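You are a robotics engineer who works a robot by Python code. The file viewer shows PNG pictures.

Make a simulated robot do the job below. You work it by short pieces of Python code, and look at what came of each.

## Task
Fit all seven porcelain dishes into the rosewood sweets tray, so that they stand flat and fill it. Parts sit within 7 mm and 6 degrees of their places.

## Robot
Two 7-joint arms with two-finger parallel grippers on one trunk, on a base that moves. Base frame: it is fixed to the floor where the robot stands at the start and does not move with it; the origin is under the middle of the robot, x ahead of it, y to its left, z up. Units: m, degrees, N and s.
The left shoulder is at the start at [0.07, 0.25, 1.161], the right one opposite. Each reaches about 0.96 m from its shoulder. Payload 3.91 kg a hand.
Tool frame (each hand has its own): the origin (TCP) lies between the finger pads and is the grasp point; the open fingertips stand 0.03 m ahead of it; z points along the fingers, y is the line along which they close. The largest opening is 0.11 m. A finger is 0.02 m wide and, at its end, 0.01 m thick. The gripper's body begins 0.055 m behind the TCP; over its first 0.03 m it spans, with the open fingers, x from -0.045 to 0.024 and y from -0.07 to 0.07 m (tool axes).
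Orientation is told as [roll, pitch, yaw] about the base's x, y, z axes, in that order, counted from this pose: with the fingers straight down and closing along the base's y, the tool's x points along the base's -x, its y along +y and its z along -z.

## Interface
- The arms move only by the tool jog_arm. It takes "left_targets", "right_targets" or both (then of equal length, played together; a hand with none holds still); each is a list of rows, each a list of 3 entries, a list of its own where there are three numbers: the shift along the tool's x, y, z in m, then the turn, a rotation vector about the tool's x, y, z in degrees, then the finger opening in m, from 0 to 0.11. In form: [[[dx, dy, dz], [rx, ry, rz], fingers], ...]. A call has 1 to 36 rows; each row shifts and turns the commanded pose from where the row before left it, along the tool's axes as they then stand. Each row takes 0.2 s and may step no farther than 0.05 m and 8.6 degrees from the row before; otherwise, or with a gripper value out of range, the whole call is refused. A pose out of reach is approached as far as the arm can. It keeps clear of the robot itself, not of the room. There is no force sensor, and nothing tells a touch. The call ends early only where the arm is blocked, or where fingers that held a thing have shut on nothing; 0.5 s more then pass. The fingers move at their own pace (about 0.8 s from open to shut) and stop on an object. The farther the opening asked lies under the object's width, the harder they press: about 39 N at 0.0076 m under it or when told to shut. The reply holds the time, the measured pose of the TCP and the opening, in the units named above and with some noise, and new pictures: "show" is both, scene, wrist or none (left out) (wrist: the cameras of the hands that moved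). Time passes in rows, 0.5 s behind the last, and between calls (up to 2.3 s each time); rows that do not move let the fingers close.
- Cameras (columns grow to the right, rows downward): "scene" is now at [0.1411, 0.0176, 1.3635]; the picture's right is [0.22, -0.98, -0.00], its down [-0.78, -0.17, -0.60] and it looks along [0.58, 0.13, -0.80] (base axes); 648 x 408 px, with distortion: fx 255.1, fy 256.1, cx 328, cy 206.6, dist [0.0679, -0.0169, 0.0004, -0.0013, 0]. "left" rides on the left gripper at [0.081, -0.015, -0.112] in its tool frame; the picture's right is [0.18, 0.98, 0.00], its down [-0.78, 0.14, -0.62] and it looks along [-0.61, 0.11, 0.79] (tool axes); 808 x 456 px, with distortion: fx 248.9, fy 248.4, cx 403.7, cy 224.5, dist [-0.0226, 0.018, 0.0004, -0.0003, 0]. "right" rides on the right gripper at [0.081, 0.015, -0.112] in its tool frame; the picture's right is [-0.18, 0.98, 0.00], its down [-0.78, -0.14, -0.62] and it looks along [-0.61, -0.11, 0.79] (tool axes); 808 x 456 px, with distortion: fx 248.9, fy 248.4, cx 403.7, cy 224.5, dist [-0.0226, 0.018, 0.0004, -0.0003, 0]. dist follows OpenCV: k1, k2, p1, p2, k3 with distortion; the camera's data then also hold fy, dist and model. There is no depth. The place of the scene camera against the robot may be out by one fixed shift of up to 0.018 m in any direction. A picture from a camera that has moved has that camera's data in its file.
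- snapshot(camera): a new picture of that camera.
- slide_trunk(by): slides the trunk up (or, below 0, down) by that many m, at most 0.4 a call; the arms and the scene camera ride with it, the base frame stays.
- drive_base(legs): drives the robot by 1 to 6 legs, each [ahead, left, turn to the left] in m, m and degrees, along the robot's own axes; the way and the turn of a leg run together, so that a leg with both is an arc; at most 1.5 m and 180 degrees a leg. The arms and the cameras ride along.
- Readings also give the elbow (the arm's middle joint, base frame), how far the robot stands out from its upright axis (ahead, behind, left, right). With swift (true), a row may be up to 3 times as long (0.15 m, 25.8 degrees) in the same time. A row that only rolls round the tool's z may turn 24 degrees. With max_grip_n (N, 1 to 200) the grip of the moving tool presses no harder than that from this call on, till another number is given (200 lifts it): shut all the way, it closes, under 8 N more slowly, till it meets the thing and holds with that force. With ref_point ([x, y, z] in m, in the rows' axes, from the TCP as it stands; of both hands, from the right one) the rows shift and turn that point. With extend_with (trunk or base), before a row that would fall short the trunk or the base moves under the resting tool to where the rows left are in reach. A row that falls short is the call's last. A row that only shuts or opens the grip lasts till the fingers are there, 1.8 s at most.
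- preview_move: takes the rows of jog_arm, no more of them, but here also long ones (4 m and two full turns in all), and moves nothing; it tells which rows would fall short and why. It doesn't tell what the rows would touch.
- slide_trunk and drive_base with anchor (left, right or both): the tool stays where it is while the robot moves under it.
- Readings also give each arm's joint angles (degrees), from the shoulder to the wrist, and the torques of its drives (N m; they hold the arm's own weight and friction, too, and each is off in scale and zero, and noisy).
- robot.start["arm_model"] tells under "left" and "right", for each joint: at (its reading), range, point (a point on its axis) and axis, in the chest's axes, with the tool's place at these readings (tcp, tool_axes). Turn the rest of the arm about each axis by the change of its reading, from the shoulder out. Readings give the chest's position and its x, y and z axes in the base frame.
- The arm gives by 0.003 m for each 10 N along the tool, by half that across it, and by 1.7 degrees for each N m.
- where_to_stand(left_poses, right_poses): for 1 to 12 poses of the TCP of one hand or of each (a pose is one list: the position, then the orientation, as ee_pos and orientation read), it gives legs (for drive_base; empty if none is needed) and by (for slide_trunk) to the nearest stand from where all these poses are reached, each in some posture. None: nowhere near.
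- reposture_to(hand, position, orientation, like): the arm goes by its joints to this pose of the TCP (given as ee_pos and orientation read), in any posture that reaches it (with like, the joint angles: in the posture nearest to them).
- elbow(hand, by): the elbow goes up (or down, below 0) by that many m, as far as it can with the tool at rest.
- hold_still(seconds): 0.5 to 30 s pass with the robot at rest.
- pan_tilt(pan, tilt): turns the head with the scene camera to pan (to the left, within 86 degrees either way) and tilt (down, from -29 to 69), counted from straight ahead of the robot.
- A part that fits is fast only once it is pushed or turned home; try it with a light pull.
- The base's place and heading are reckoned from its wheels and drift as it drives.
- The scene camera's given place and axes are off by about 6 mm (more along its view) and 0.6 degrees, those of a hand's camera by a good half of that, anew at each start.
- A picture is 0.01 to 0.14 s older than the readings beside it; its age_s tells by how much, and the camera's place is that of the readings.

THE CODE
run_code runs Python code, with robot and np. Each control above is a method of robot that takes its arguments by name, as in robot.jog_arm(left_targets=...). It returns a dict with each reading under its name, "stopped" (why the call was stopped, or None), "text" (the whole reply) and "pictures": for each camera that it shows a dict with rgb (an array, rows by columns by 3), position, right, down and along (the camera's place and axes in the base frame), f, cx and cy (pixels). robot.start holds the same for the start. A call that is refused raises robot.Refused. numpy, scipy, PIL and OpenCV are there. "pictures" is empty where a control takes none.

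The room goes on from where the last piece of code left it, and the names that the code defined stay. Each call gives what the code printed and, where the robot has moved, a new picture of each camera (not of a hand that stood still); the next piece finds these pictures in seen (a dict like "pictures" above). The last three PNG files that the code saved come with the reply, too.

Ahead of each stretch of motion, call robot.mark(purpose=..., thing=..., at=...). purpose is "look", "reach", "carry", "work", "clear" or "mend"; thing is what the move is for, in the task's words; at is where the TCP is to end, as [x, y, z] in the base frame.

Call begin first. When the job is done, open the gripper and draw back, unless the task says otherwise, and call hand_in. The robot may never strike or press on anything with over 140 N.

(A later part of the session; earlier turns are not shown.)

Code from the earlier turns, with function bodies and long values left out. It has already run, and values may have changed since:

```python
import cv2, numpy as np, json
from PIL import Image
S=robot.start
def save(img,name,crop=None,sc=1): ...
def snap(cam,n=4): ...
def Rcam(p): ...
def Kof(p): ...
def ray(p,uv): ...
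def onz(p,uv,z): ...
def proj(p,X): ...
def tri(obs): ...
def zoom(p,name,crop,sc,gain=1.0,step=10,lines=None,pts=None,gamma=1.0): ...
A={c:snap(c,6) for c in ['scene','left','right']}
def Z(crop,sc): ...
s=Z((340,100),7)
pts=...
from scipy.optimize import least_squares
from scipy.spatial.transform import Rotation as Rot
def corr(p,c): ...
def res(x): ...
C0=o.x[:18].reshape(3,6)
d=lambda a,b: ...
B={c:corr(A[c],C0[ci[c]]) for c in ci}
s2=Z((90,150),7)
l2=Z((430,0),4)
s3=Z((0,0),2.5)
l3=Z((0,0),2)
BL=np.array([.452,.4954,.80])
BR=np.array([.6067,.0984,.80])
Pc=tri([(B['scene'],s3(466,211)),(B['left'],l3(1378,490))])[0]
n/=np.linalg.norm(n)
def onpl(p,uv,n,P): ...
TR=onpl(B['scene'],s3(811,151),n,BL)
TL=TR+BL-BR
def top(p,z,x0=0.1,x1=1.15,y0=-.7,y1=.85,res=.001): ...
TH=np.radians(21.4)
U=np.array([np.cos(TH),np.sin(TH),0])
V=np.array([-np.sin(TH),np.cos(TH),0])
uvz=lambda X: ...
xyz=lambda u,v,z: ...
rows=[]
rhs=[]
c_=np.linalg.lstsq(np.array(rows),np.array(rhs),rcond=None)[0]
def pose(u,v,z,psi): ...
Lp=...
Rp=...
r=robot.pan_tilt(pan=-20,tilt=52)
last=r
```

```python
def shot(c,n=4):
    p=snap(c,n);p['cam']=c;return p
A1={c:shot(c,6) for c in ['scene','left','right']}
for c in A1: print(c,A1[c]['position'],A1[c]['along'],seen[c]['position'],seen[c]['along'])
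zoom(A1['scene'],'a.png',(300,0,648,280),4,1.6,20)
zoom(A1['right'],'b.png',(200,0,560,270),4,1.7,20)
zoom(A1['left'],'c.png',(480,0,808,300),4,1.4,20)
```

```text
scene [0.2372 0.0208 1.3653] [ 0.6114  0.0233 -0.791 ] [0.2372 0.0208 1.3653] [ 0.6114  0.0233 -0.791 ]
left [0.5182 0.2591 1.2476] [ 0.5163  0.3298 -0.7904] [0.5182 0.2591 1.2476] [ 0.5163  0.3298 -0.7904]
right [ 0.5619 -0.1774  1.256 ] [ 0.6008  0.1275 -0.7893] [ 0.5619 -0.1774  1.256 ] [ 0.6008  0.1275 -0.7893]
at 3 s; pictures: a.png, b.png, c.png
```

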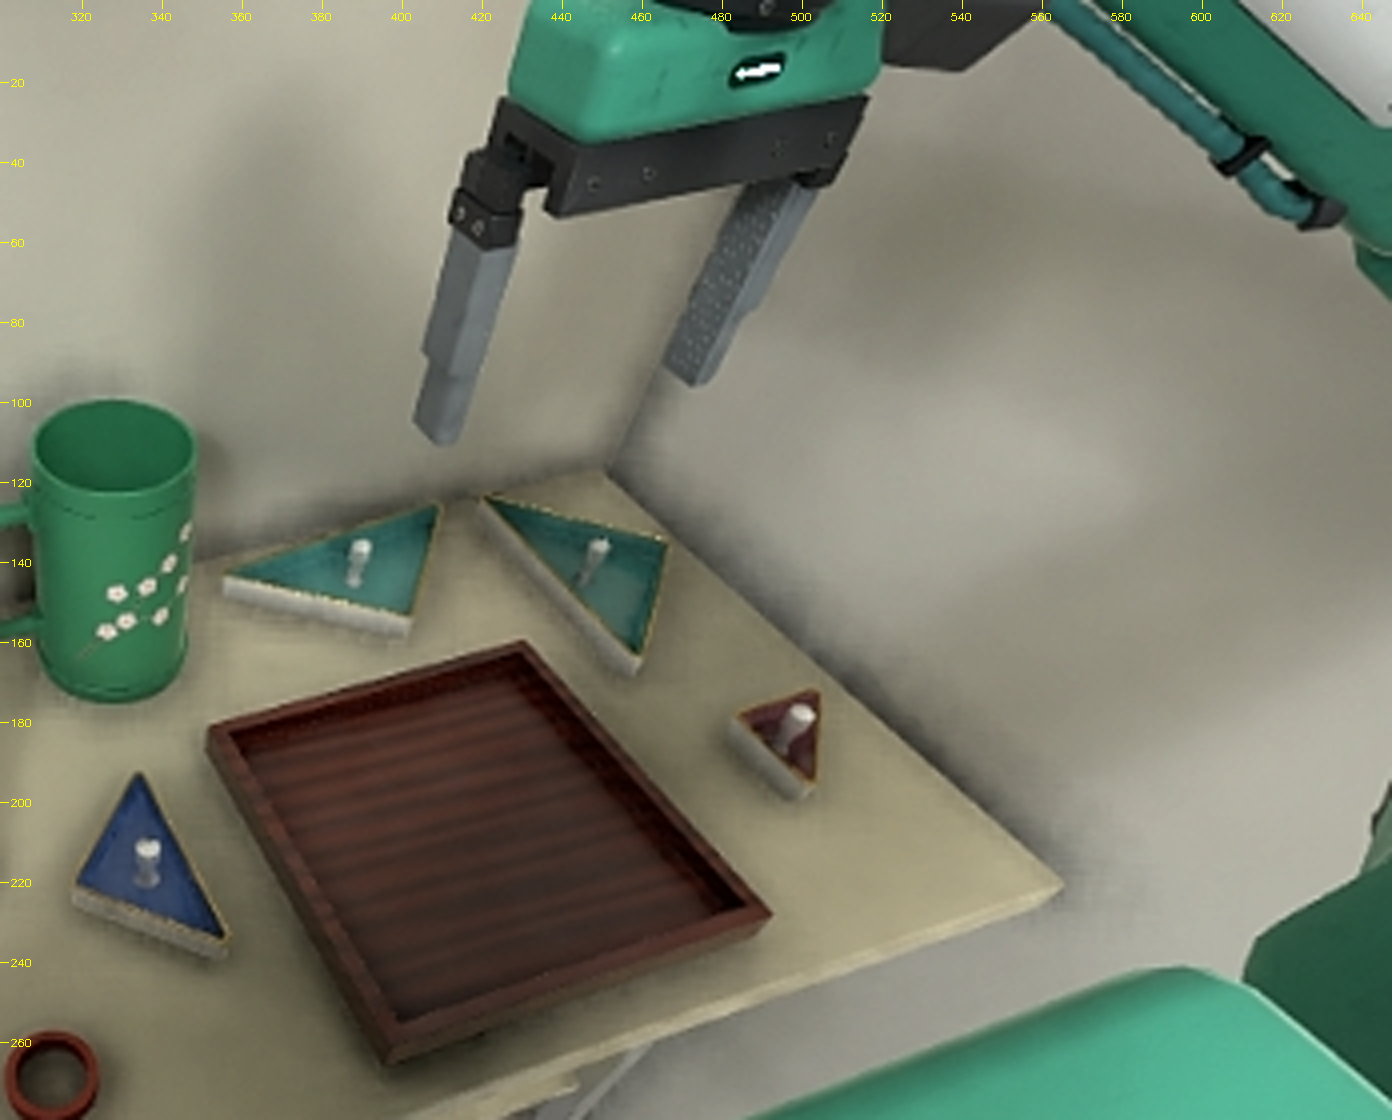

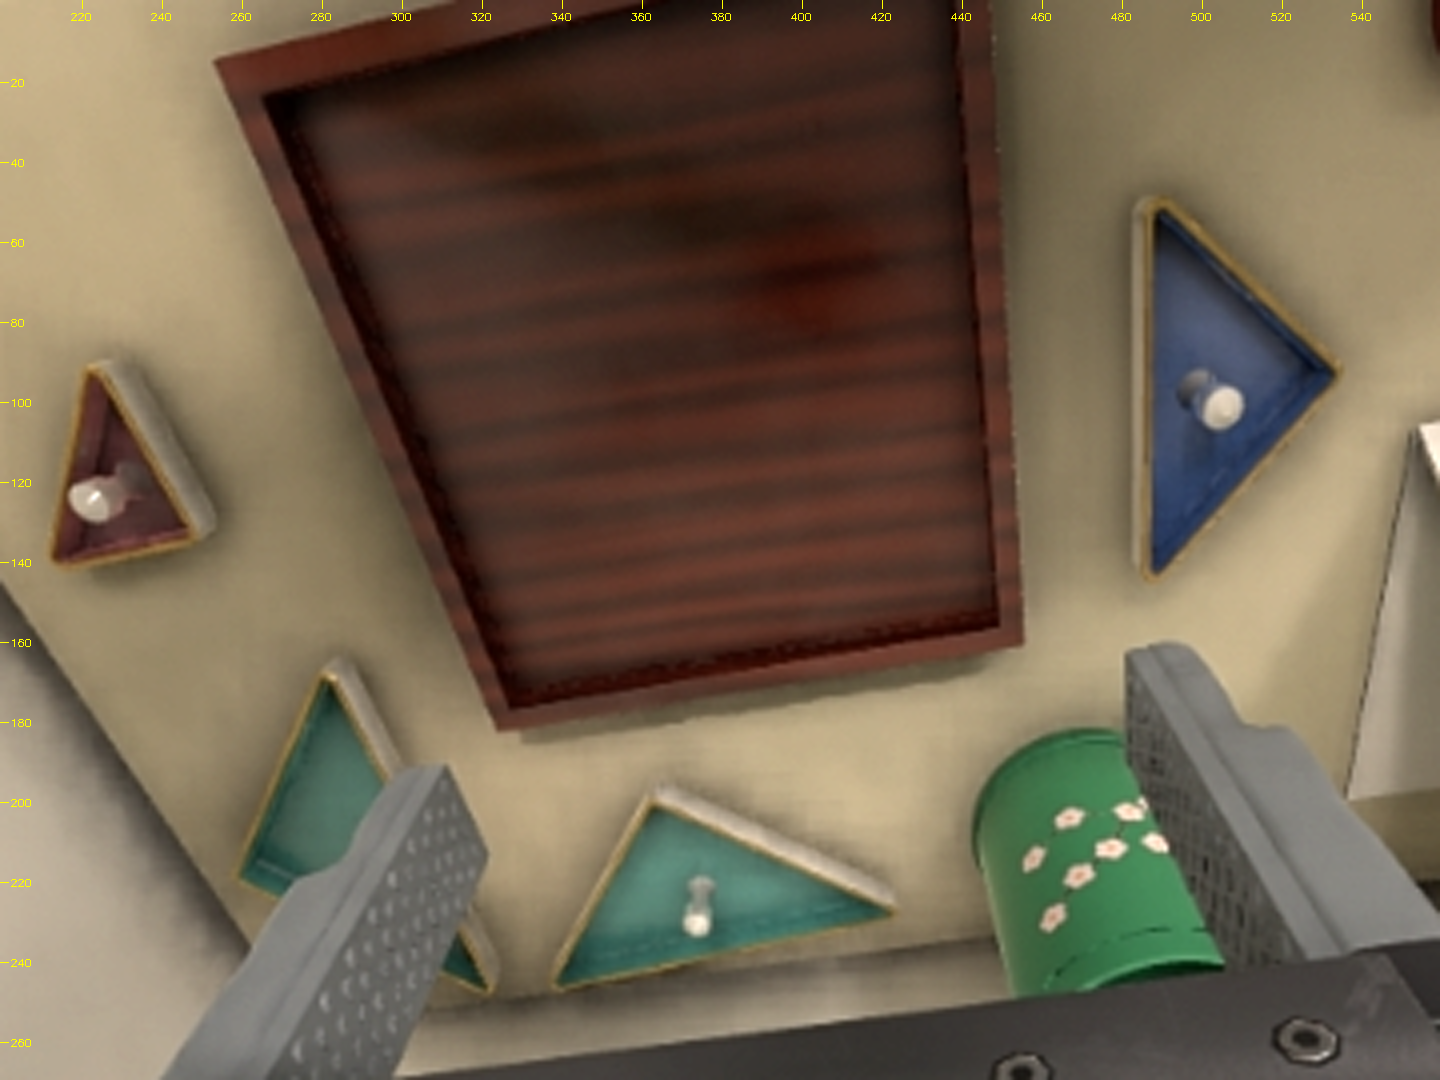

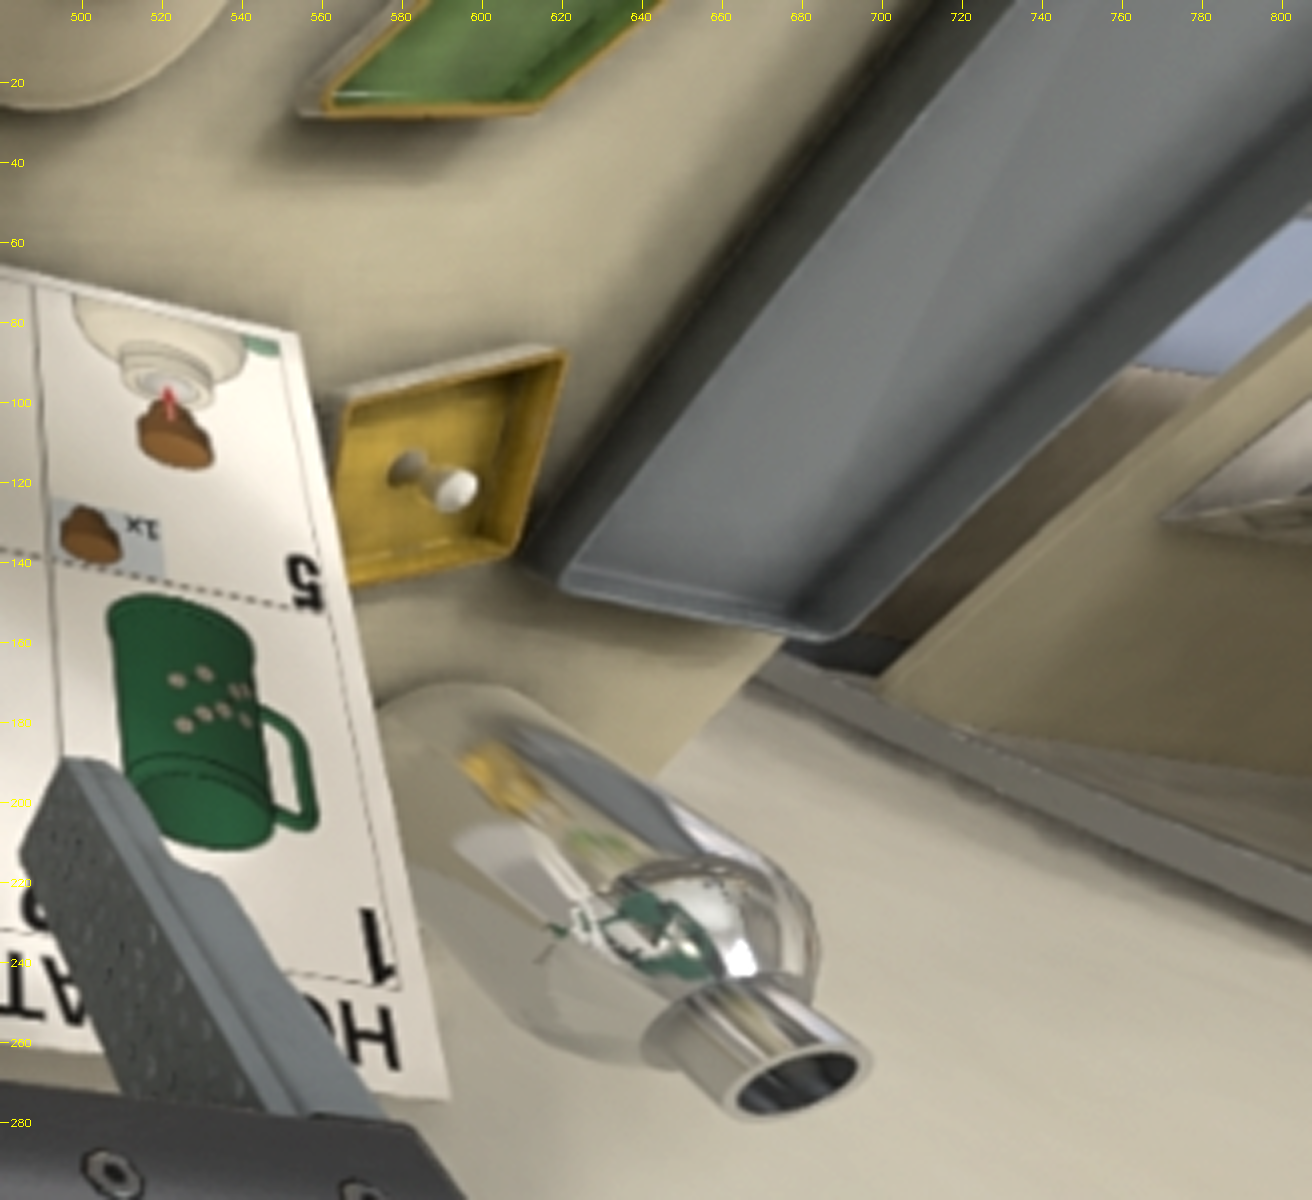

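```python
from scipy.special import erf
from scipy.ndimage import map_coordinates, gaussian_filter1d
q2=np.sqrt(2)
def cen(P): P=np.array(P,float);return P-P.mean(0)
# unit shapes (tray side = 1), CCW; triangles: apex along +x
SH={'L':cen([[0,-.5],[.5,0],[0,.5]]),'M':cen([[0,-.5],[.5,0],[0,.5]])/q2,'S':cen([[0,-.25],[.25,0],[0,.25]]),
    'Q':cen([[0,0],[1,0],[1,1],[0,1]])/(2*q2),'P':cen([[0,0],[.5,0],[.25,.25],[-.25,.25]]),'T':cen([[0,0],[1,0],[1,1],[0,1]])}
KIND={'tealL':'L','tealR':'L','blue':'M','red1':'S','red2':'S','yellow':'Q','green':'P'}
def inset(P,g):
    n=len(P);D=np.roll(P,-1,0)-P;D/=np.linalg.norm(D,axis=1)[:,None];N=np.c_[-D[:,1],D[:,0]];Np=np.roll(N,1,0)
    return P+g*(N+Np)/(1+(N*Np).sum(1))[:,None]
def R2(a): a=np.radians(a);return np.array([[np.cos(a),-np.sin(a)],[np.sin(a),np.cos(a)]])
def place(P,ps,z): Q=P@R2(ps[2]).T+ps[:2];return np.c_[Q,np.full(len(Q),z)]
M={'tray':np.array([.654,-.2105,21.4]),'tin':np.array([.235]),'tout':np.array([.256]),'ztray':np.array([.825]),
   'L':np.array([.231]),'g':np.array([.003]),'zrim':np.array([.8195]),'zrimT':np.array([.8255]),'zknob':np.array([.838]),
   'tealL':np.array([.9157,-.170,-153.]),'tealR':np.array([.919,-.3575,-69.2]),'blue':np.array([.612,-.001,112.8]),'red1':np.array([.739,-.446,67.4]),
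   'red2':np.array([.441,.181,-167.5]),'yellow':np.array([.459,.5765,45.5]),'green':np.array([.337,.475,-12.]),
   'Cleft':C0[1].copy(),'Cright':C0[2].copy(),'drift':np.zeros(3)}
def poly(M,key):
    if key=='tin': return place(SH['T']*M['tin'][0],M['tray'],M['ztray'][0])
    if key=='tout': return place(SH['T']*M['tout'][0],M['tray'],M['ztray'][0])
    nm=key.split('_')[0]
    return place(inset(SH[KIND[nm]]*M['L'][0],M['g'][0]),M[key],M['zrimT' if key.endswith('_T') else 'zrim'][0])
VIEWS={}
def addview(name,p,stand=1):
    p['stand']=stand;p['name']=name;VIEWS[name]=p
    M['V'+name]=C0[0].copy() if p['cam']=='scene' else np.zeros(6)
def vcam(M,name):
    p=VIEWS[name]; q=corr(p,M['V'+name]+(M['C'+p['cam']] if p['cam']!='scene' else 0))
    if p['stand']==0:
        Rz=Rot.from_euler('z',M['drift'][2],degrees=True).as_matrix()
        q['position']=Rz@q['position']+np.r_[M['drift'][:2],0]
        for k in ['right','down','along']: q[k]=Rz@q[k]
    return q
for c in A: addview(c+'0',A[c],0); addview(c+'1',A1[c],1)
def dense(P,n=20): return np.concatenate([np.linspace(P[i],P[(i+1)%len(P)],n) for i in range(len(P))])
def overlay(name,keys,fn,crop,sc,gain=1.6,extra=[]):
    q=vcam(M,name); return zoom(q,fn,crop,sc,gain,20,lines=[proj(q,dense(poly(M,k))) for k in keys]+[(proj(q,dense(P)),(255,0,255)) for P in extra])
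ALL=['tin','tout']+list(KIND)
overlay('right1',['tin','tout','tealL','tealR','blue','red1'],'a.png',(200,0,560,270),4)
overlay('scene1',ALL,'b.png',(0,100,540,400),3)
overlay('left1',['tin','tout','tealL','blue','yellow','green'],'c.png',(0,0,808,200),2)
```

```text
at 3 s; pictures: a.png, b.png, c.png
```

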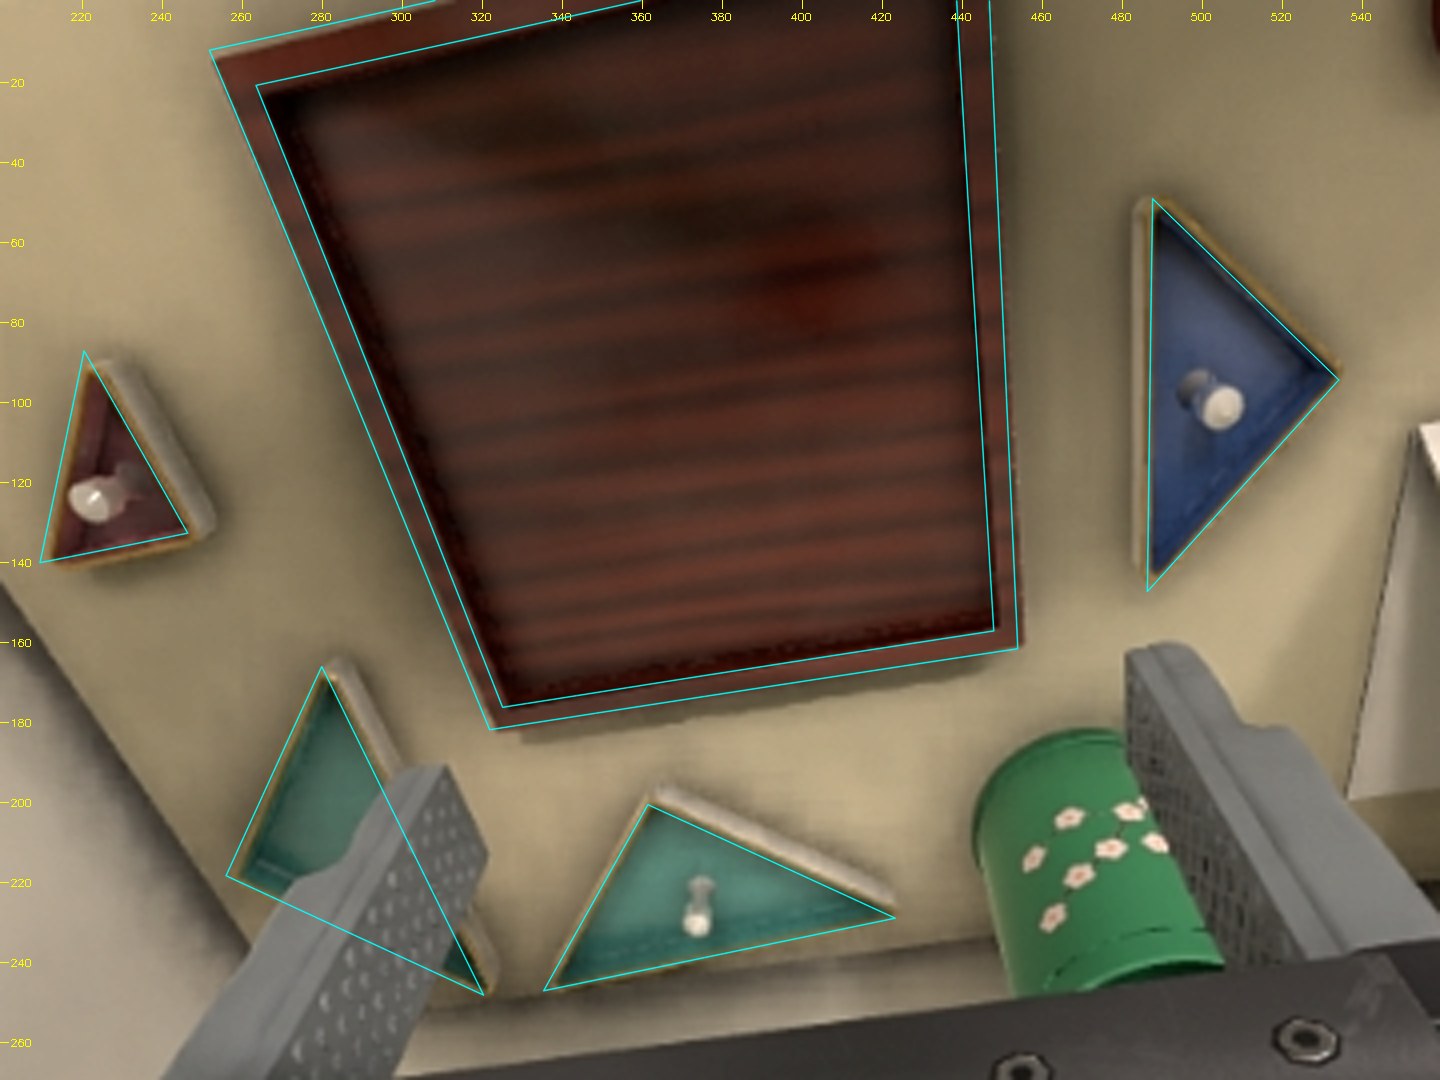

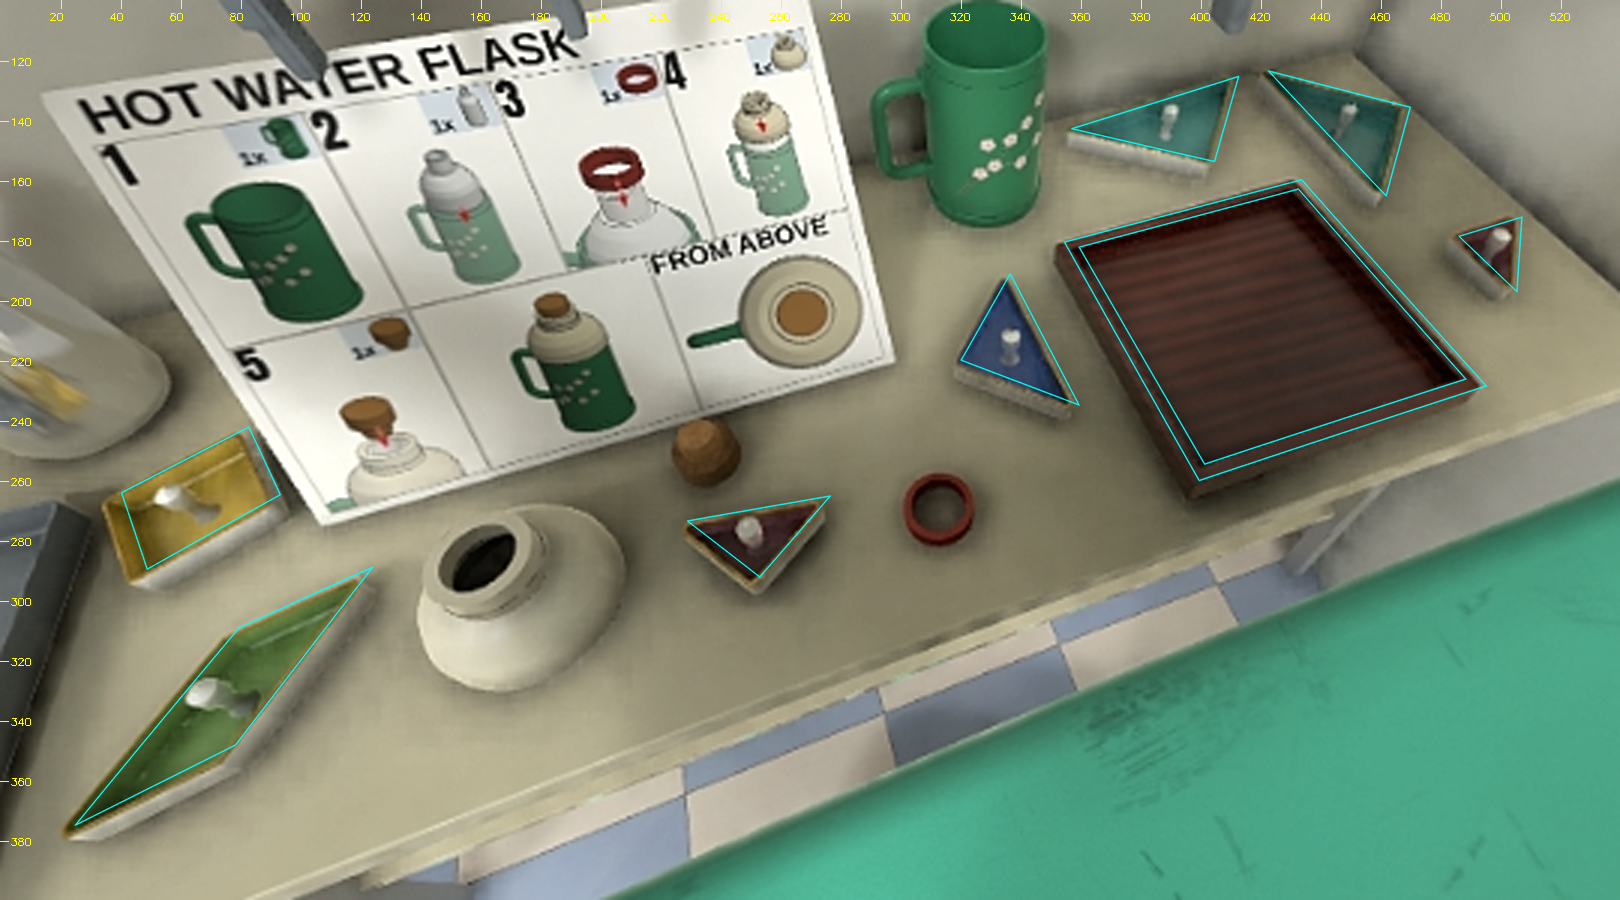

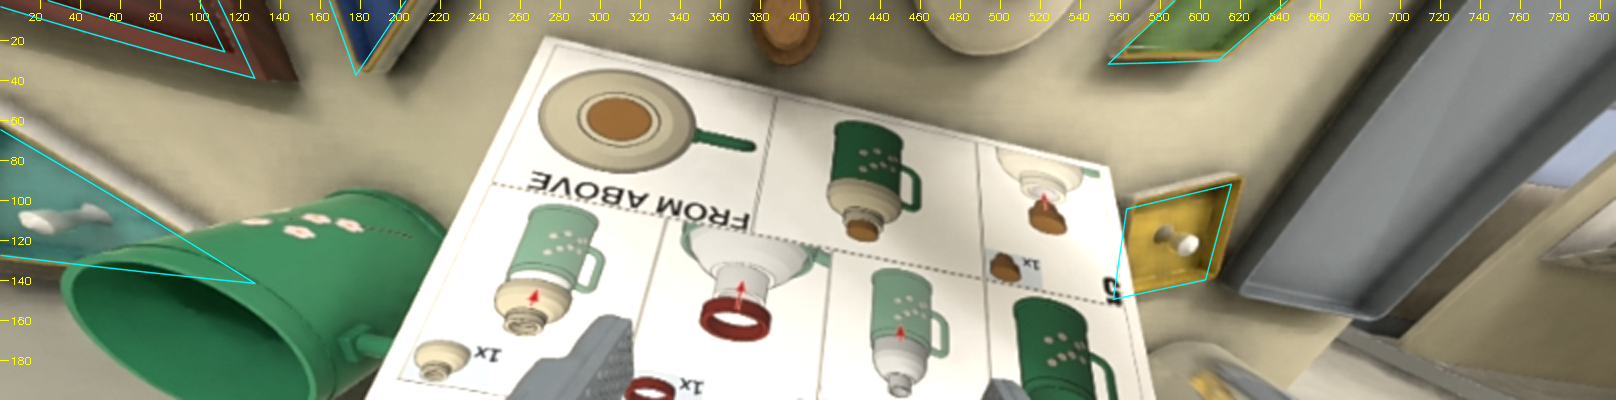

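```python
Phi=lambda x:.5*(1+erf(x/q2))
def sample(img,uv): return np.stack([map_coordinates(img[...,c].astype(np.float32),[uv[...,1],uv[...,0]],order=1,mode='nearest') for c in range(3)],-1)
RW=[0.0022]
def chunks(q,P,i,px=7,margin=.008,mask=None):
    a,b=P[i],P[(i+1)%len(P)];Ln=np.linalg.norm(b-a);e=(b-a)/Ln;nz=np.cross(P[1]-P[0],P[2]-P[1]);nz/=np.linalg.norm(nz);nin=np.cross(nz,e)
    ss=np.linspace(margin,Ln-margin,200);X=a+ss[:,None]*e
    uv=proj(q,X);H,Wd=q['rgb'].shape[:2]
    c=(X-q['position'])@Rcam(q)
    ok=(uv[:,0]>6)&(uv[:,0]<Wd-7)&(uv[:,1]>6)&(uv[:,1]<H-7)&(c[:,2]>.01)&(np.hypot(c[:,0],c[:,1])<2.2*c[:,2])
    if ok.sum()<5: return
    ss,uv=ss[ok],uv[ok];al=np.r_[0,np.cumsum(np.linalg.norm(np.diff(uv,axis=0),axis=1))]
    n=int(min(12,max(1,al[-1]//px)))
    for j in range(n):
        sj=np.interp(np.linspace(j,j+1,13)*al[-1]/n,al,ss);X=a+sj[:,None]*e;u=proj(q,X)
        if mask is not None and mask[np.round(u[:,1]).astype(int),np.round(u[:,0]).astype(int)].any(): continue
        t=u[-1]-u[0];t/=np.linalg.norm(t);nn=np.array([-t[1],t[0]]);k=(proj(q,X[6]+nin*.001)[0]-u[6])@nn
        if k<0: nn=-nn;k=-k
        yield u,nn,k*1000,X[6],nin
def gscore(c): return np.minimum(c[...,1]-c[...,2],2*(c[...,0]-c[...,1]))
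def find_gold(q,P,srch=3,mask=None,yellow=False):
    out=[]
    for i in range(len(P)):
        for u,nn,k,X,nin in chunks(q,P,i,mask=mask):
            w=max(RW[0]*k,1.);t=np.arange(-srch-w/2-3,srch+w/2+3.01,.25)
            pr=sample(q['rgb'],u[:,None,:]+t[None,:,None]*nn).mean(0)
            if yellow:
                g=(pr[:,0]-pr[:,2])/(pr[:,0]+pr[:,2]+1);dg=gaussian_filter1d(g,2,order=1);dg[np.abs(t+w/2)>srch]=-9;j=np.argmax(dg)
                if dg[j]<.008 or dg[j-1]<-1 or dg[j+1]<-1: continue
                t0=t[j]+.25*.5*(dg[j-1]-dg[j+1])/(dg[j-1]-2*dg[j]+dg[j+1])+RW[0]*k/2
                out.append((i,u[6]+nn*t0));continue
            g=gaussian_filter1d(gscore(pr)/(pr.max(1)+30),max(1,w));g[np.abs(t)>srch]=-9;j=np.argmax(g)
            if g[j]<.12 or g[j-1]<-1 or g[j+1]<-1: continue
            tc=t[j]
            for it in range(2):
                m=np.abs(t-tc)<=w/2+1.8;best=None
                for t0 in np.arange(tc-1,tc+1.01,.05):
                    o_=Phi((t0-w/2-t[m])/.75);i_=Phi((t[m]-t0-w/2)/.75);Bm=np.c_[o_,1-o_-i_,i_]
                    c=np.linalg.lstsq(Bm,pr[m],rcond=None)[0];e=((Bm@c-pr[m])**2).sum()
                    gc=c[1];e+=.5*((gc[1]-.76*gc[0])**2+.3*(gc[2]-.33*gc[0])**2)
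                    if best is None or e<best[0]: best=(e,t0,c)
                tc=best[1]
            if abs(tc)<=srch and gscore(best[2][1])/(best[2][1].max()+30)>.15: out.append((i,u[6]+nn*tc))
    return out
def find_tray(q,P,inner,srch=3,mask=None):
    out=[]
    for i in range(4):
        for u,nn,k,X,nin in chunks(q,P,i,px=12,margin=.015,mask=mask):
            side=(q['position']-X)@nin
            if side<.01: continue   # only silhouettes (outer) or edges with the dark inner wall in view
            t=np.arange(-srch-3,srch+3.01,.25);pr=sample(q['rgb'],u[:,None,:]+t[None,:,None]*nn).mean(0)
            dg=-gaussian_filter1d(pr.mean(1),2,order=1)*4;dg[np.abs(t)>min(srch,max(1.,k*.006))]=-99;j=np.argmax(dg)
            if dg[j]<(4 if inner else 10) or dg[j-1]<-90 or dg[j+1]<-90: continue
            out.append((i,u[6]+nn*(t[j]+.125*(dg[j-1]-dg[j+1])/(dg[j-1]-2*dg[j]+dg[j+1]))))
    return out
OBS={};PTS={}
def gmask(cam,w):
    # gripper silhouette from the hand camera
    m=np.zeros((456,808),np.uint8)
    body={'right':[(190,330),(225,268),(570,228),(605,290),(660,400),(660,456),(120,456)],'left':[(165,280),(205,225),(590,275),(630,340),(710,456),(55,456)]}[cam]
    cv2.fillPoly(m,[np.array(body)],1)
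    p=A[cam];tcp=np.array(p['position'])-np.array([-.081,.015 if cam=='right' else -.015,.112])
    for sg in (1,-1):
        X=np.array([[x,sg*y,z] for x in(-.0115,.0115) for y,z in [(w/2-.001,-.031),(w/2+.012,-.031),(w/2-.001,.06),(w/2+.018,.06),(w/2+.016,-.005)]])+tcp
        cv2.fillConvexPoly(m,cv2.convexHull(np.round(proj(corr(p,M['C'+cam]),X)).astype(np.int32)),1)
    return cv2.dilate(m,np.ones((9,9),np.uint8))>0
def extract(name,keys,srch=3):
    q=vcam(M,name);mask=q.get('mask')
    for k in keys:
        P=poly(M,k)
        o=find_tray(q,P,k=='tin',srch,mask) if k in('tin','tout') else find_gold(q,P,srch,mask,k.startswith('yellow'))
        if o:
            uv=np.array([x[1] for x in o]);n=cv2.undistortPointsIter(uv.reshape(-1,1,2),Kof(q),np.array(q['dist'],float),None,None,(3,50,1e-9)).reshape(-1,2) if hasattr(cv2,'undistortPointsIter') else cv2.undistortPoints(uv.reshape(-1,1,2),Kof(q),np.array(q['dist'],float),criteria=(3,50,1e-9)).reshape(-1,2)
            OBS[name,k]=(np.array([x[0] for x in o]),uv,np.c_[n,np.ones(len(n))])
        else: OBS.pop((name,k),None)
def lineres(q,P,ob):
    c=(P-q['position'])@Rcam(q);l=np.cross(c,np.roll(c,-1,0));l/=np.hypot(l[:,0],l[:,1])[:,None]
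    return (l[ob[0]]*ob[2]).sum(1)*q['f']
def point(M,key):
    k,i=key
    if i=='knob': return np.r_[M[k][:2],M['zknob'][0]+(M['zrimT'][0]-M['zrim'][0] if k.endswith('_T') else 0)]
    return poly(M,k)[i]
rad=np.radians
def priors(M,free):
    r=[]
    for k in free:
        if k[0]=='C': r.append(M[k]/np.r_[.003,.003,.004,[rad(.35)]*3])
        elif k[0]=='V':
            r.append(M[k]/(np.r_[[.015]*3,[rad(.6)]*3] if VIEWS[k[1:]]['cam']=='scene' else np.r_[[VS[0]]*3,[rad(VS[1])]*3]))
        elif k=='drift': r.append(M[k]/np.r_[.01,.01,1])
        elif k=='zrimT': r.append((M[k]-M['zrim']-.006)/.004)
    return r
VS=[.0005,.08]
def fit(free,views=None,keys=None,verbose=True):
    views=views or list(VIEWS);sz=[len(M[k]) for k in free]
    ob={k:v for k,v in OBS.items() if k[0] in views and (keys is None or k[1] in keys)}
    pt={k:v for k,v in PTS.items() if k[0] in views and (keys is None or k[1][0] in keys)}
    def un(x): m=dict(M);m.update(zip(free,np.split(x,np.cumsum(sz)[:-1])));return m
    rob=lambda e:np.sign(e)*np.sqrt(4*np.log1p(e*e/4))
    def f(x):
        m=un(x);cams={v:vcam(m,v) for v in views};Ps={k:poly(m,k) for k in {k[1] for k in ob}}
        r=[rob(lineres(cams[v],Ps[k],o)/.5) for (v,k),o in ob.items()]
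        r+=[rob((proj(cams[v],point(m,k))[0]-uv)/.8) for (v,k),uv in pt.items()]
        return np.concatenate(r+priors(m,free))
    o=least_squares(f,np.concatenate([M[k] for k in free]),x_scale='jac',max_nfev=30)
    M.update(un(o.x));sd=np.split(np.sqrt(np.abs(np.diag(np.linalg.pinv(o.jac.T@o.jac)))),np.cumsum(sz)[:-1])
    if verbose:
        for k,s_ in zip(free,sd):
            if k[0] in 'CV': print(k,(M[k][:3]*1000).round(1),np.degrees(M[k][3:]).round(2),'+-',(s_[:3]*1000).round(1),np.degrees(s_[3:]).round(2)) if (k[0]=='C' or verbose>1) else None
            else: print(k,M[k],'+-',s_)
    if verbose>1:
        for v in views: print(v,{k:(len(o_[0]),round(float(np.median(np.abs(lineres(vcam(M,v),poly(M,k),o_)))),2)) for (vv,k),o_ in ob.items() if vv==v})
# tray corners: 0 NR,1 FR,2 FL,3 NL
for k,key in {'tray_NR_out':('tout',0),'tray_NR_in':('tin',0),'tray_NL_in':('tin',3),'tray_FR_out':('tout',1),'tray_FR_in':('tin',1),'tray_FL_out':('tout',2),'tray_FL_in':('tin',2),'blue_knob':('blue','knob'),'red_knob':('red1','knob'),'tealR_knob':('tealR','knob')}.items():
    for p,uv in pts[k]: PTS[p['cam']+'0',key]=uv
for k,v in {'green':s2(378,598),'yellow':s2(335,257),'red2':s2(1367,490),'tealL':s(648,142)}.items(): PTS['scene0',(k,'knob')]=v
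PTS['left0',('yellow','knob')]=l2(1312,303)
a_=Z((0,100),3)
for k,v in {'green':(204,690),'yellow':(168,495),'red2':(748,526),'blue':(1011,335),'tealL':(1170,110),'tealR':(1349,109),'red1':(1501,235)}.items(): PTS['scene1',(k,'knob')]=a_(*v)
a_=Z((200,0),4)
for k,v in {('blue','knob'):(1222,408),('red1','knob'):(93,501),('tealL','knob'):(697,923),('tout',0):(215,62),('tout',1):(497,733),('tout',2):(1024,645)}.items(): PTS['right1',k]=a_(*v)
PTS['left1',('yellow','knob')]=Z((480,0),4)(456,491);PTS['left1',('tealL','knob')]=l3(36,222);PTS['left1',('tout',2)]=l3(270,81)
for v in ['left0','left1','right0','right1']: VIEWS[v]['mask']=gmask(VIEWS[v]['cam'],.11)
VIS={'scene0':ALL,'scene1':ALL,'left0':['tin','tout','blue','red1','tealR','red2'],'right0':['tin','tout','blue','red1'],'right1':['tin','tout','tealL','tealR','blue','red1'],'left1':['tin','tout','green','blue']}
base=['drift','Cleft','Cright','tray','ztray','tin','tout','zknob']
fit(['drift','Vscene0','Vscene1','Cleft','Cright'],verbose=1)
```

```text
drift [-0.0015  0.0001  0.407 ] +- [0.0007 0.0016 0.109 ]
Cleft [-2.3  1.1  3.5] [-0.25 -0.32  0.24] +- [1.4 1.4 0.8] [0.18 0.1  0.1 ]
Cright [ 1.2  0.6 -4.6] [-0.06 -0.29  0.21] +- [1.8 1.8 1. ] [0.22 0.17 0.13]
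at 3 s; pictures: none, as the robot has not moved
```

```python
import time;t0=time.time()
for it,sr in enumerate([3.5,2.5,2]):
    for v in VIS: extract(v,VIS[v],sr)
    fit(base+['L','g','zrim']+list(KIND)+['V'+v for v in VIEWS],verbose=2 if it==2 else 0)
print(time.time()-t0)
def overlay(name,keys,fn,crop,sc,gain=1.6,extra=[],dots=True):
    q=vcam(M,name); return zoom(q,fn,crop,sc,gain,20,lines=[proj(q,dense(poly(M,k))) for k in keys]+[(proj(q,dense(P)),(255,0,255)) for P in extra],
        pts=[u for k in keys if (name,k) in OBS for u in OBS[name,k][1]] if dots else None)
overlay('right1',['tin','tout','tealL','tealR','blue','red1'],'a.png',(200,0,560,270),4)
overlay('scene1',ALL,'b.png',(0,100,540,400),3)
overlay('left0',VIS['left0']+['yellow'],'c.png',(0,0,808,260),2)
```

```text
drift [-0.0009 -0.0048  0.5436] +- [0.0017 0.0022 0.1012]
Cleft [-0.4 -0.7  3.9] [ 0.12 -0.16 -0.11] +- [2.7 2.4 2.9] [0.14 0.15 0.18]
Cright [ 0.8  2.  -4.5] [ 0.27  0.06 -0.12] +- [2.9 2.3 2.8] [0.17 0.17 0.18]
tray [ 0.6527 -0.2104 22.1372] +- [0.003  0.0033 0.2195]
ztray [0.8253] +- [0.0051]
tin [0.2359] +- [0.0023]
tout [0.2573] +- [0.0025]
zknob [0.8353] +- [0.005]
L [0.2405] +- [0.0033]
g [0.0035] +- [0.0003]
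zrim [0.82] +- [0.0052]
tealL [   0.9141   -0.1699 -151.8039] +- [0.005  0.0034 0.3937]
tealR [  0.9199  -0.3553 -68.0524] +- [0.0052 0.0048 0.4476]
blue [  0.6091  -0.0025 113.0575] +- [0.0027 0.0023 0.2738]
red1 [ 0.74   -0.4462 68.3506] +- [0.0039 0.0054 0.4723]
red2 [   0.4376    0.1791 -167.4372] +- [0.0026 0.0028 0.4149]
yellow [ 0.4529  0.5743 45.0696] +- [0.0032 0.0061 0.9382]
green [  0.3311   0.4724 -12.7991] +- [0.0034 0.005  0.4726]
Vscene0 [ 6.7 17.6  3.6] [-0.34  0.35 -0.04] +- [3.6 3.5 3.5] [0.2  0.18 0.18]
Vscene1 [ 9.6 14.3  4.9] [-0.46  0.49 -0.06] +- [3.  3.6 3.6] [0.22 0.18 0.18]
Vleft0 [ 0.1 -0.3  0.5] [-0.    0.03  0.03] +- [0.5 0.5 0.5] [0.07 0.07 0.07]
Vleft1 [-0.1  0.3 -0.5] [ 0.01 -0.04 -0.04] +- [0.5 0.5 0.5] [0.07 0.07 0.07]
Vright0 [-0.1 -0.2  0.2] [ 0.03 -0.01 -0.04] +- [0.5 0.5 0.5] [0.07 0.07 0.07]
Vright1 [ 0.1  0.3 -0.3] [-0.01  0.01  0.03] +- [0.5 0.5 0.5] [0.07 0.07 0.07]
scene0 {'tin': (10, 0.06), 'tout': (12, 0.07), 'red1': (6, 0.46), 'red2': (10, 0.6), 'yellow': (11, 0.1)}
scene1 {'tin': (11, 0.06), 'tout': (12, 0.05), 'red1': (5, 0.27), 'red2': (13, 0.14), 'yellow': (16, 0.16), 'green': (3, 0.01)}
left0 {'tin': (27, 0.07), 'tout': (20, 0.04), 'blue': (27, 0.08), 'red1': (16, 0.19), 'tealR': (5, 0.26), 'red2': (11, 0.28)}
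left1 {'tin': (5, 0.03), 'green': (12, 0.17), 'blue': (7, 0.11)}
right0 {'tin': (10, 0.05), 'tout': (12, 0.04), 'blue': (17, 0.29), 'red1': (6, 0.17)}
right1 {'tin': (36, 0.11), 'tout': (14, 0.08), 'tealL': (27, 0.2), 'tealR': (10, 0.09), 'blue': (25, 0.13), 'red1': (15, 0.3)}
18.934337615966797
at 3 s; pictures: a.png, b.png, c.png
```

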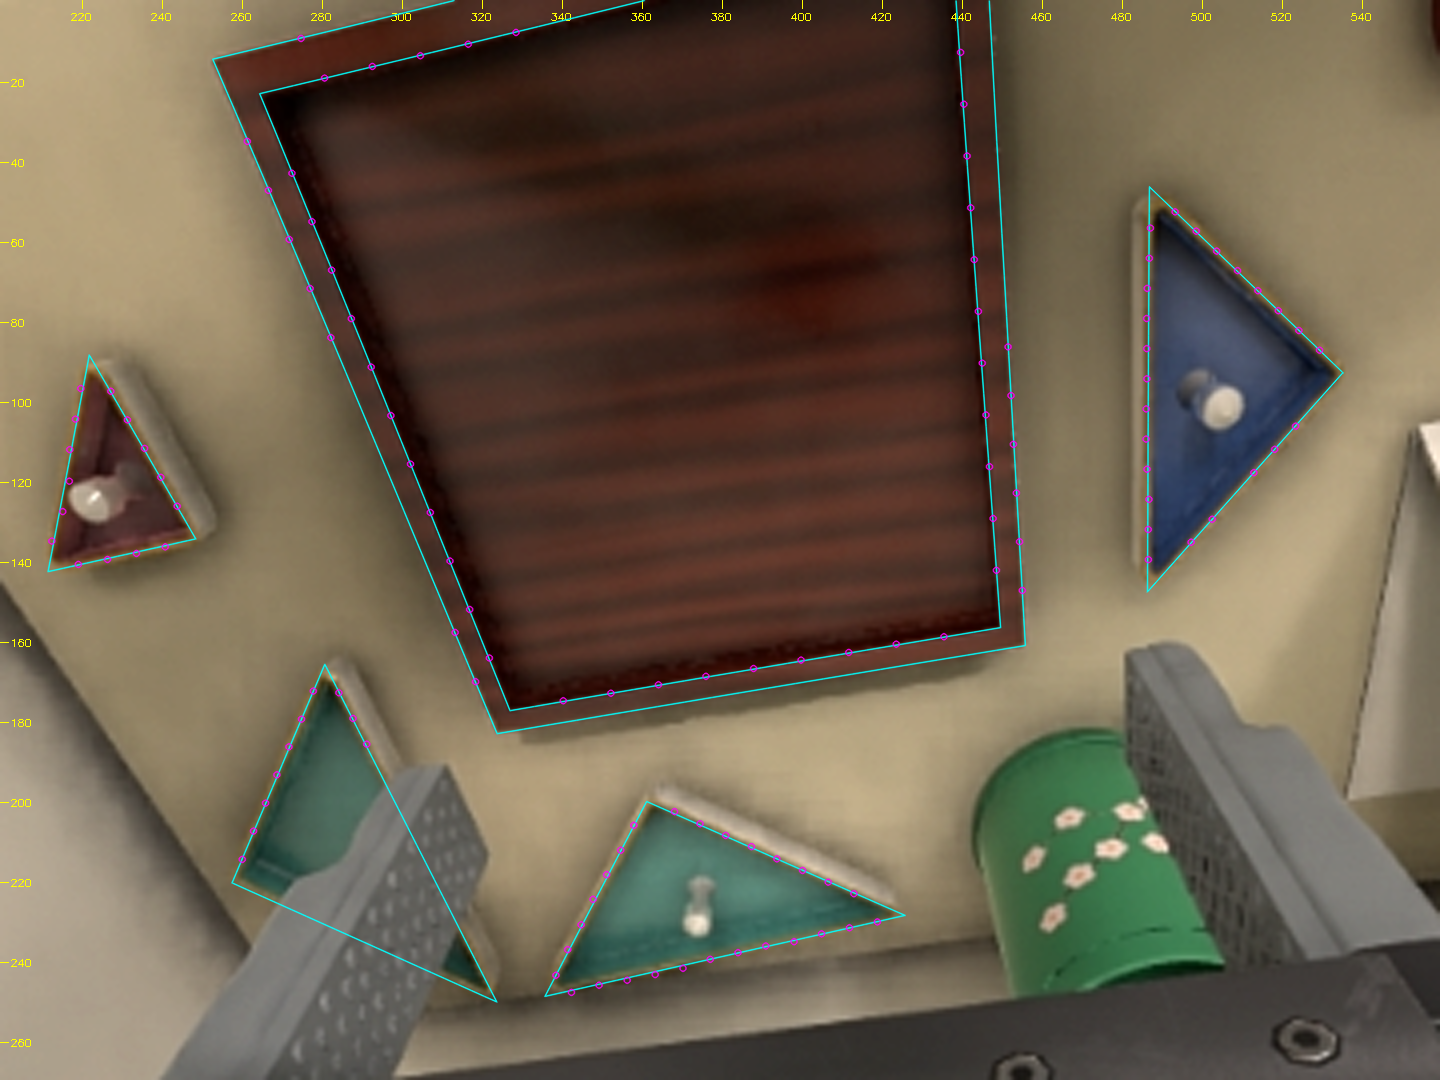

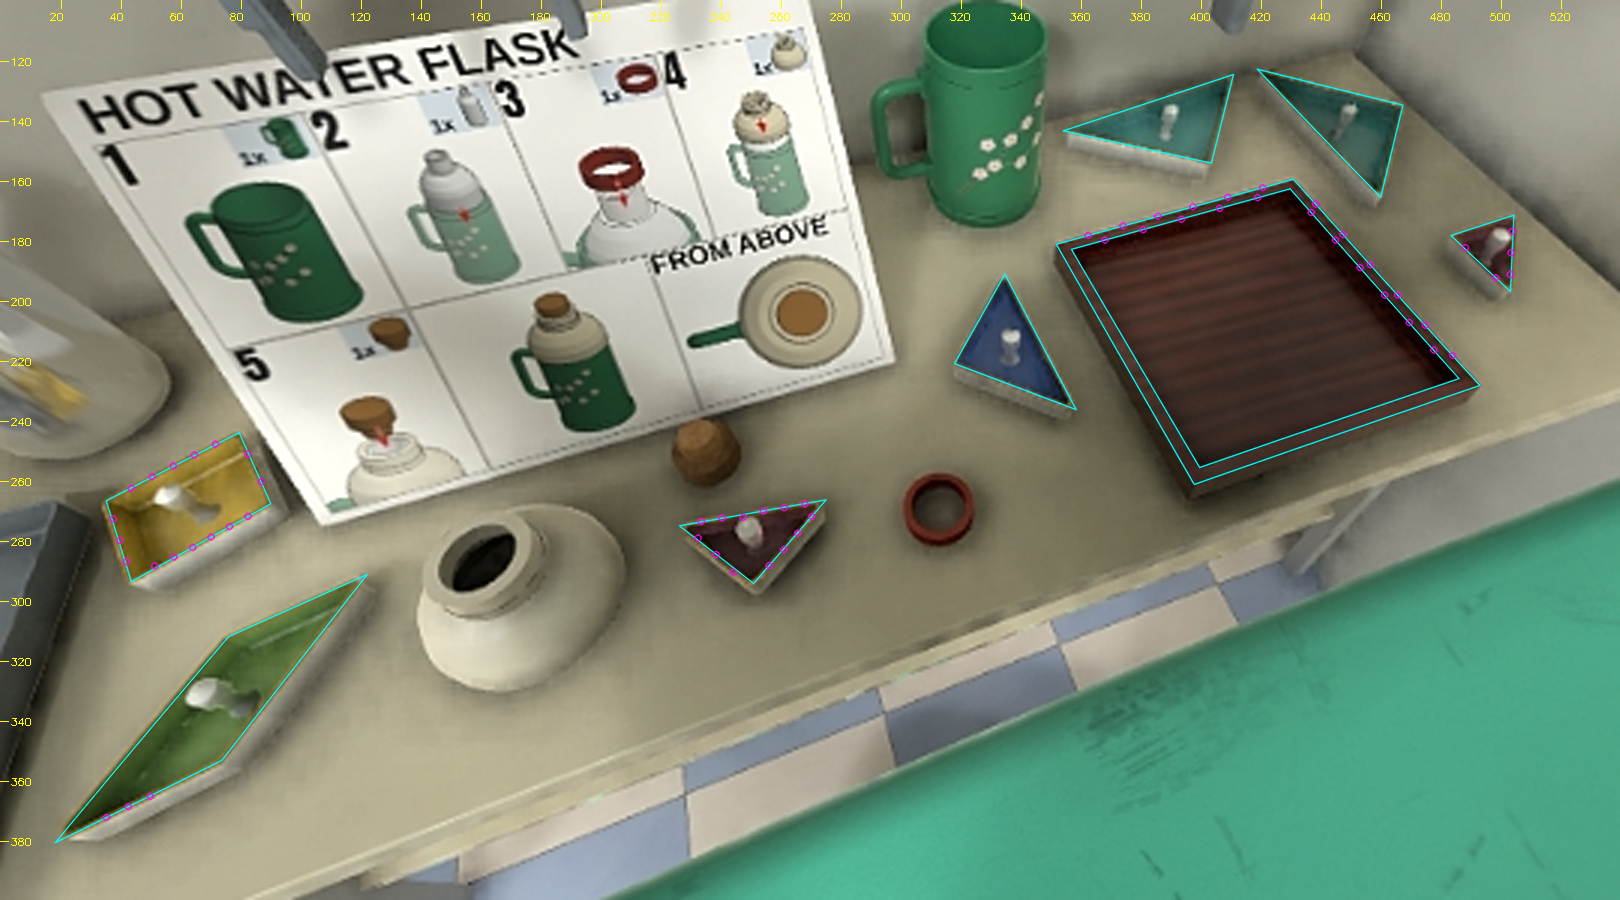

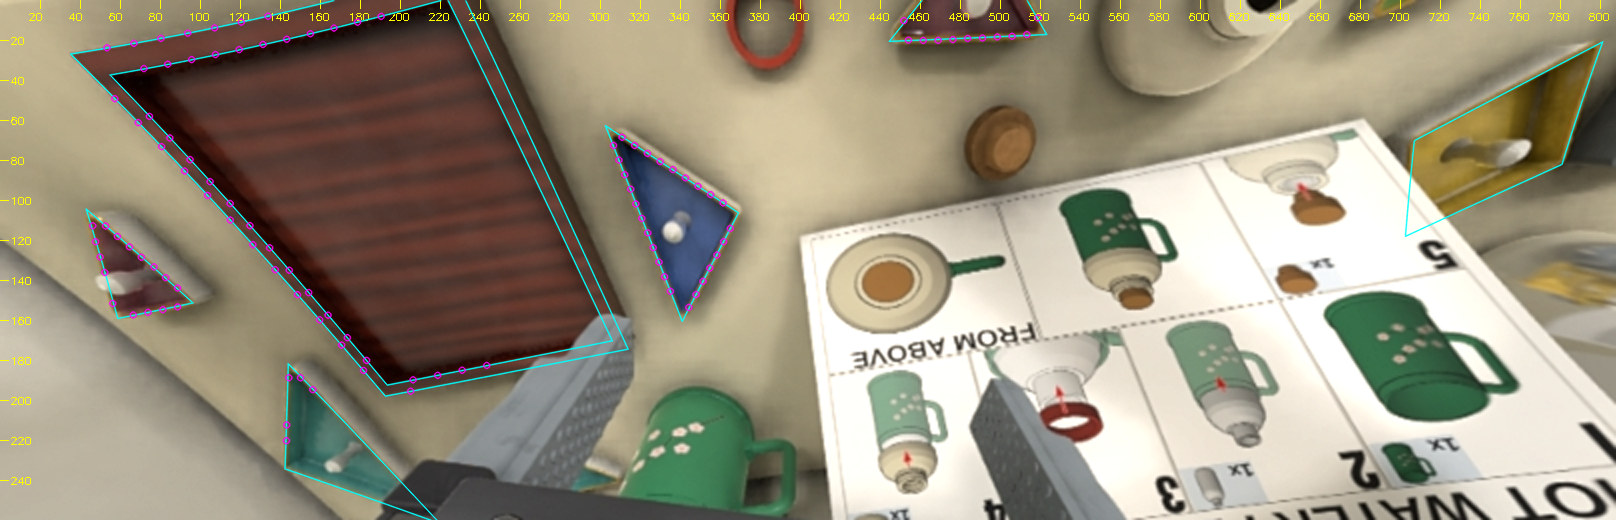

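```python
TH=np.radians(22.1); U=np.array([np.cos(TH),np.sin(TH),0]);V=np.array([-np.sin(TH),np.cos(TH),0])
R0=np.diag([-1.,1,-1])
Rz=lambda a:Rot.from_euler('z',a,degrees=True).as_matrix()
def Rori(o): return Rot.from_euler('xyz',o,degrees=True).as_matrix()@R0
def ori(R): return Rot.from_matrix(R@R0).as_euler('xyz',degrees=True)
def Rt(psi,lean=0): return Rori([0,-lean,psi+22.1])
print(Rt(-22.1,12)[:,2])
LOG={'left':[],'right':[]}
def logcam(h,r,p):
    R=Rori(r[h+'_orientation']);LOG[h].append((R.T@(np.array(p['position'])-r[h+'_ee_pos']),R.T@Rcam(p)))
for h in LOG: logcam(h,S,A[h]);logcam(h,last,A1[h])
def camT(h):
    sg=1 if h=='right' else -1
    t=(np.sum([x[0] for x in LOG[h]],0)+6*np.array([.081,.0147*sg,-.112]))/(len(LOG[h])+6)
    return t,Rot.from_matrix([x[1] for x in LOG[h]]).mean().as_matrix()
for h in LOG: print([x[0] for x in LOG[h]],camT(h)[1].T)
def tool_from(p):
    t,Rc=camT(p['cam']);R=Rcam(p)@Rc.T;return np.array(p['position'])-R@t,R
AM=S['arm_model']
def fk(h,qd,st=None):
    st=st or last;m=AM[h];R=np.eye(3);t=np.zeros(3);P=[]
    for i in range(7):
        a=np.array(m['axis'][i]);p=np.array(m['point'][i]);P.append(R@p+t)
        Ri=Rot.from_rotvec(a/np.linalg.norm(a)*np.radians(qd[i]-m['at'][i])).as_matrix();t=R@(p-Ri@p)+t;R=R@Ri
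    Cx=np.array(st['chest axes']).T;c=np.array(st['chest position'])
    return Cx@(R@m['tcp']+t)+c,Cx@R@np.array(m['tool_axes']).T,np.array(P)@Cx.T+c
def ik(h,X,R,ez,q0=None):
    m=AM[h];q0=np.array(q0 if q0 is not None else last[h+'_joint angles'],float)
    def f(q):
        x,r,P=fk(h,q);return np.r_[(x-X)*100,Rot.from_matrix(r@R.T).as_rotvec()*20,(P[3][2]-ez)*3,(q-q0)*1e-4]
    o=least_squares(f,q0);x,r,P=fk(h,o.x);return o.x.round(0),uvz(P[3]).round(3),round(np.linalg.norm(x-X),4)
print(fk('right',last['right_joint angles'])[0],last['right_ee_pos'])
for nm,u,v,psi,ln in [('tealL',*uvz(np.r_[M['tealL'][:2],0])[:2],-22,12),('tealR',*uvz(np.r_[M['tealR'][:2],0])[:2],-50,0),('red1',*uvz(np.r_[M['red1'][:2],0])[:2],-60,0),('top',.604,-.44,-28,12),('right',.525,-.52,-118,12)]:
    for ez in [.93,1.02,1.12]: print(nm,round(u,3),round(v,3),ez,ik('right',xyz(u,v,.852),Rt(psi,ln),ez))
```

```text
[ 0.2079  0.     -0.9781]
[array([ 0.0816, -0.0133, -0.1123]), array([ 0.0802, -0.0134, -0.1121])] [[ 0.1775  0.9841  0.0007]
 [-0.7769  0.1405 -0.6138]
 [-0.6041  0.1084  0.7895]]
[array([ 0.0804,  0.0153, -0.1128]), array([ 0.0792,  0.0138, -0.1103])] [[-0.1773  0.9842 -0.0018]
 [-0.7756 -0.1409 -0.6153]
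 [-0.6058 -0.1077  0.7883]]
[ 0.6368 -0.1616  1.147 ] [0.6404, -0.1602, 1.1457]
tealL 0.783 -0.501 0.93 (array([  42.,   36.,  -19.,   76., -144.,   99., -152.]), array([ 0.393, -0.517,  0.93 ]), np.float64(0.0))
tealL 0.783 -0.501 1.02 (array([  56.,   50.,  -53.,   76., -121.,   85., -140.]), array([ 0.389, -0.585,  1.02 ]), np.float64(0.0))
tealL 0.783 -0.501 1.12 (array([  81.,   54.,  -94.,   76., -101.,   69., -133.]), array([ 0.404, -0.603,  1.12 ]), np.float64(0.0))
tealR 0.719 -0.675 0.93 (array([  45.,   29.,   18.,   59., -174.,  111., -161.]), array([ 0.417, -0.49 ,  0.931]), np.float64(0.0))
tealR 0.719 -0.675 1.02 (array([  51.,   55.,  -36.,   59., -119.,   95., -138.]), array([ 0.355, -0.609,  1.02 ]), np.float64(0.0))
tealR 0.719 -0.675 1.12 (array([  79.,   62.,  -91.,   59.,  -89.,   78., -133.]), array([ 0.359, -0.634,  1.12 ]), np.float64(0.0))
red1 0.518 -0.692 0.93 (array([  -1.,   54.,   22.,   94., -127.,  109., -130.]), array([ 0.173, -0.616,  0.93 ]), np.float64(0.0))
red1 0.518 -0.692 1.02 (array([ -12.,   69.,   16.,   94., -110.,   94., -121.]), array([ 0.149, -0.664,  1.02 ]), np.float64(0.0))
red1 0.518 -0.692 1.12 (array([ -32.,   84.,   20.,   94.,  -96.,   78., -118.]), array([ 0.155, -0.688,  1.12 ]), np.float64(0.0))
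top 0.604 -0.44 0.93 (array([  20.,   52.,  -19.,  115., -132.,  102., -122.]), array([ 0.263, -0.6  ,  0.93 ]), np.float64(0.0))
top 0.604 -0.44 1.02 (array([  35.,   65.,  -43.,  115., -122.,   89., -112.]), array([ 0.275, -0.646,  1.02 ]), np.float64(0.0))
top 0.604 -0.44 1.12 (array([  74.,   71.,  -91.,  115., -113.,   75., -104.]), array([ 0.299, -0.662,  1.12 ]), np.float64(0.0))
right 0.525 -0.52 0.93 (array([   8.,   54.,   -5.,  115., -130.,  118.,  -42.]), array([ 0.212, -0.612,  0.93 ]), np.float64(0.0))
right 0.525 -0.52 1.02 (array([  16.,   69.,  -22.,  115., -117.,  104.,  -32.]), array([ 0.217, -0.66 ,  1.02 ]), np.float64(0.0))
right 0.525 -0.52 1.12 (array([  60.,   80.,  -77.,  115., -107.,   89.,  -26.]), array([ 0.239, -0.679,  1.12 ]), np.float64(0.0))
at 3 s; pictures: none, as the robot has not moved
```

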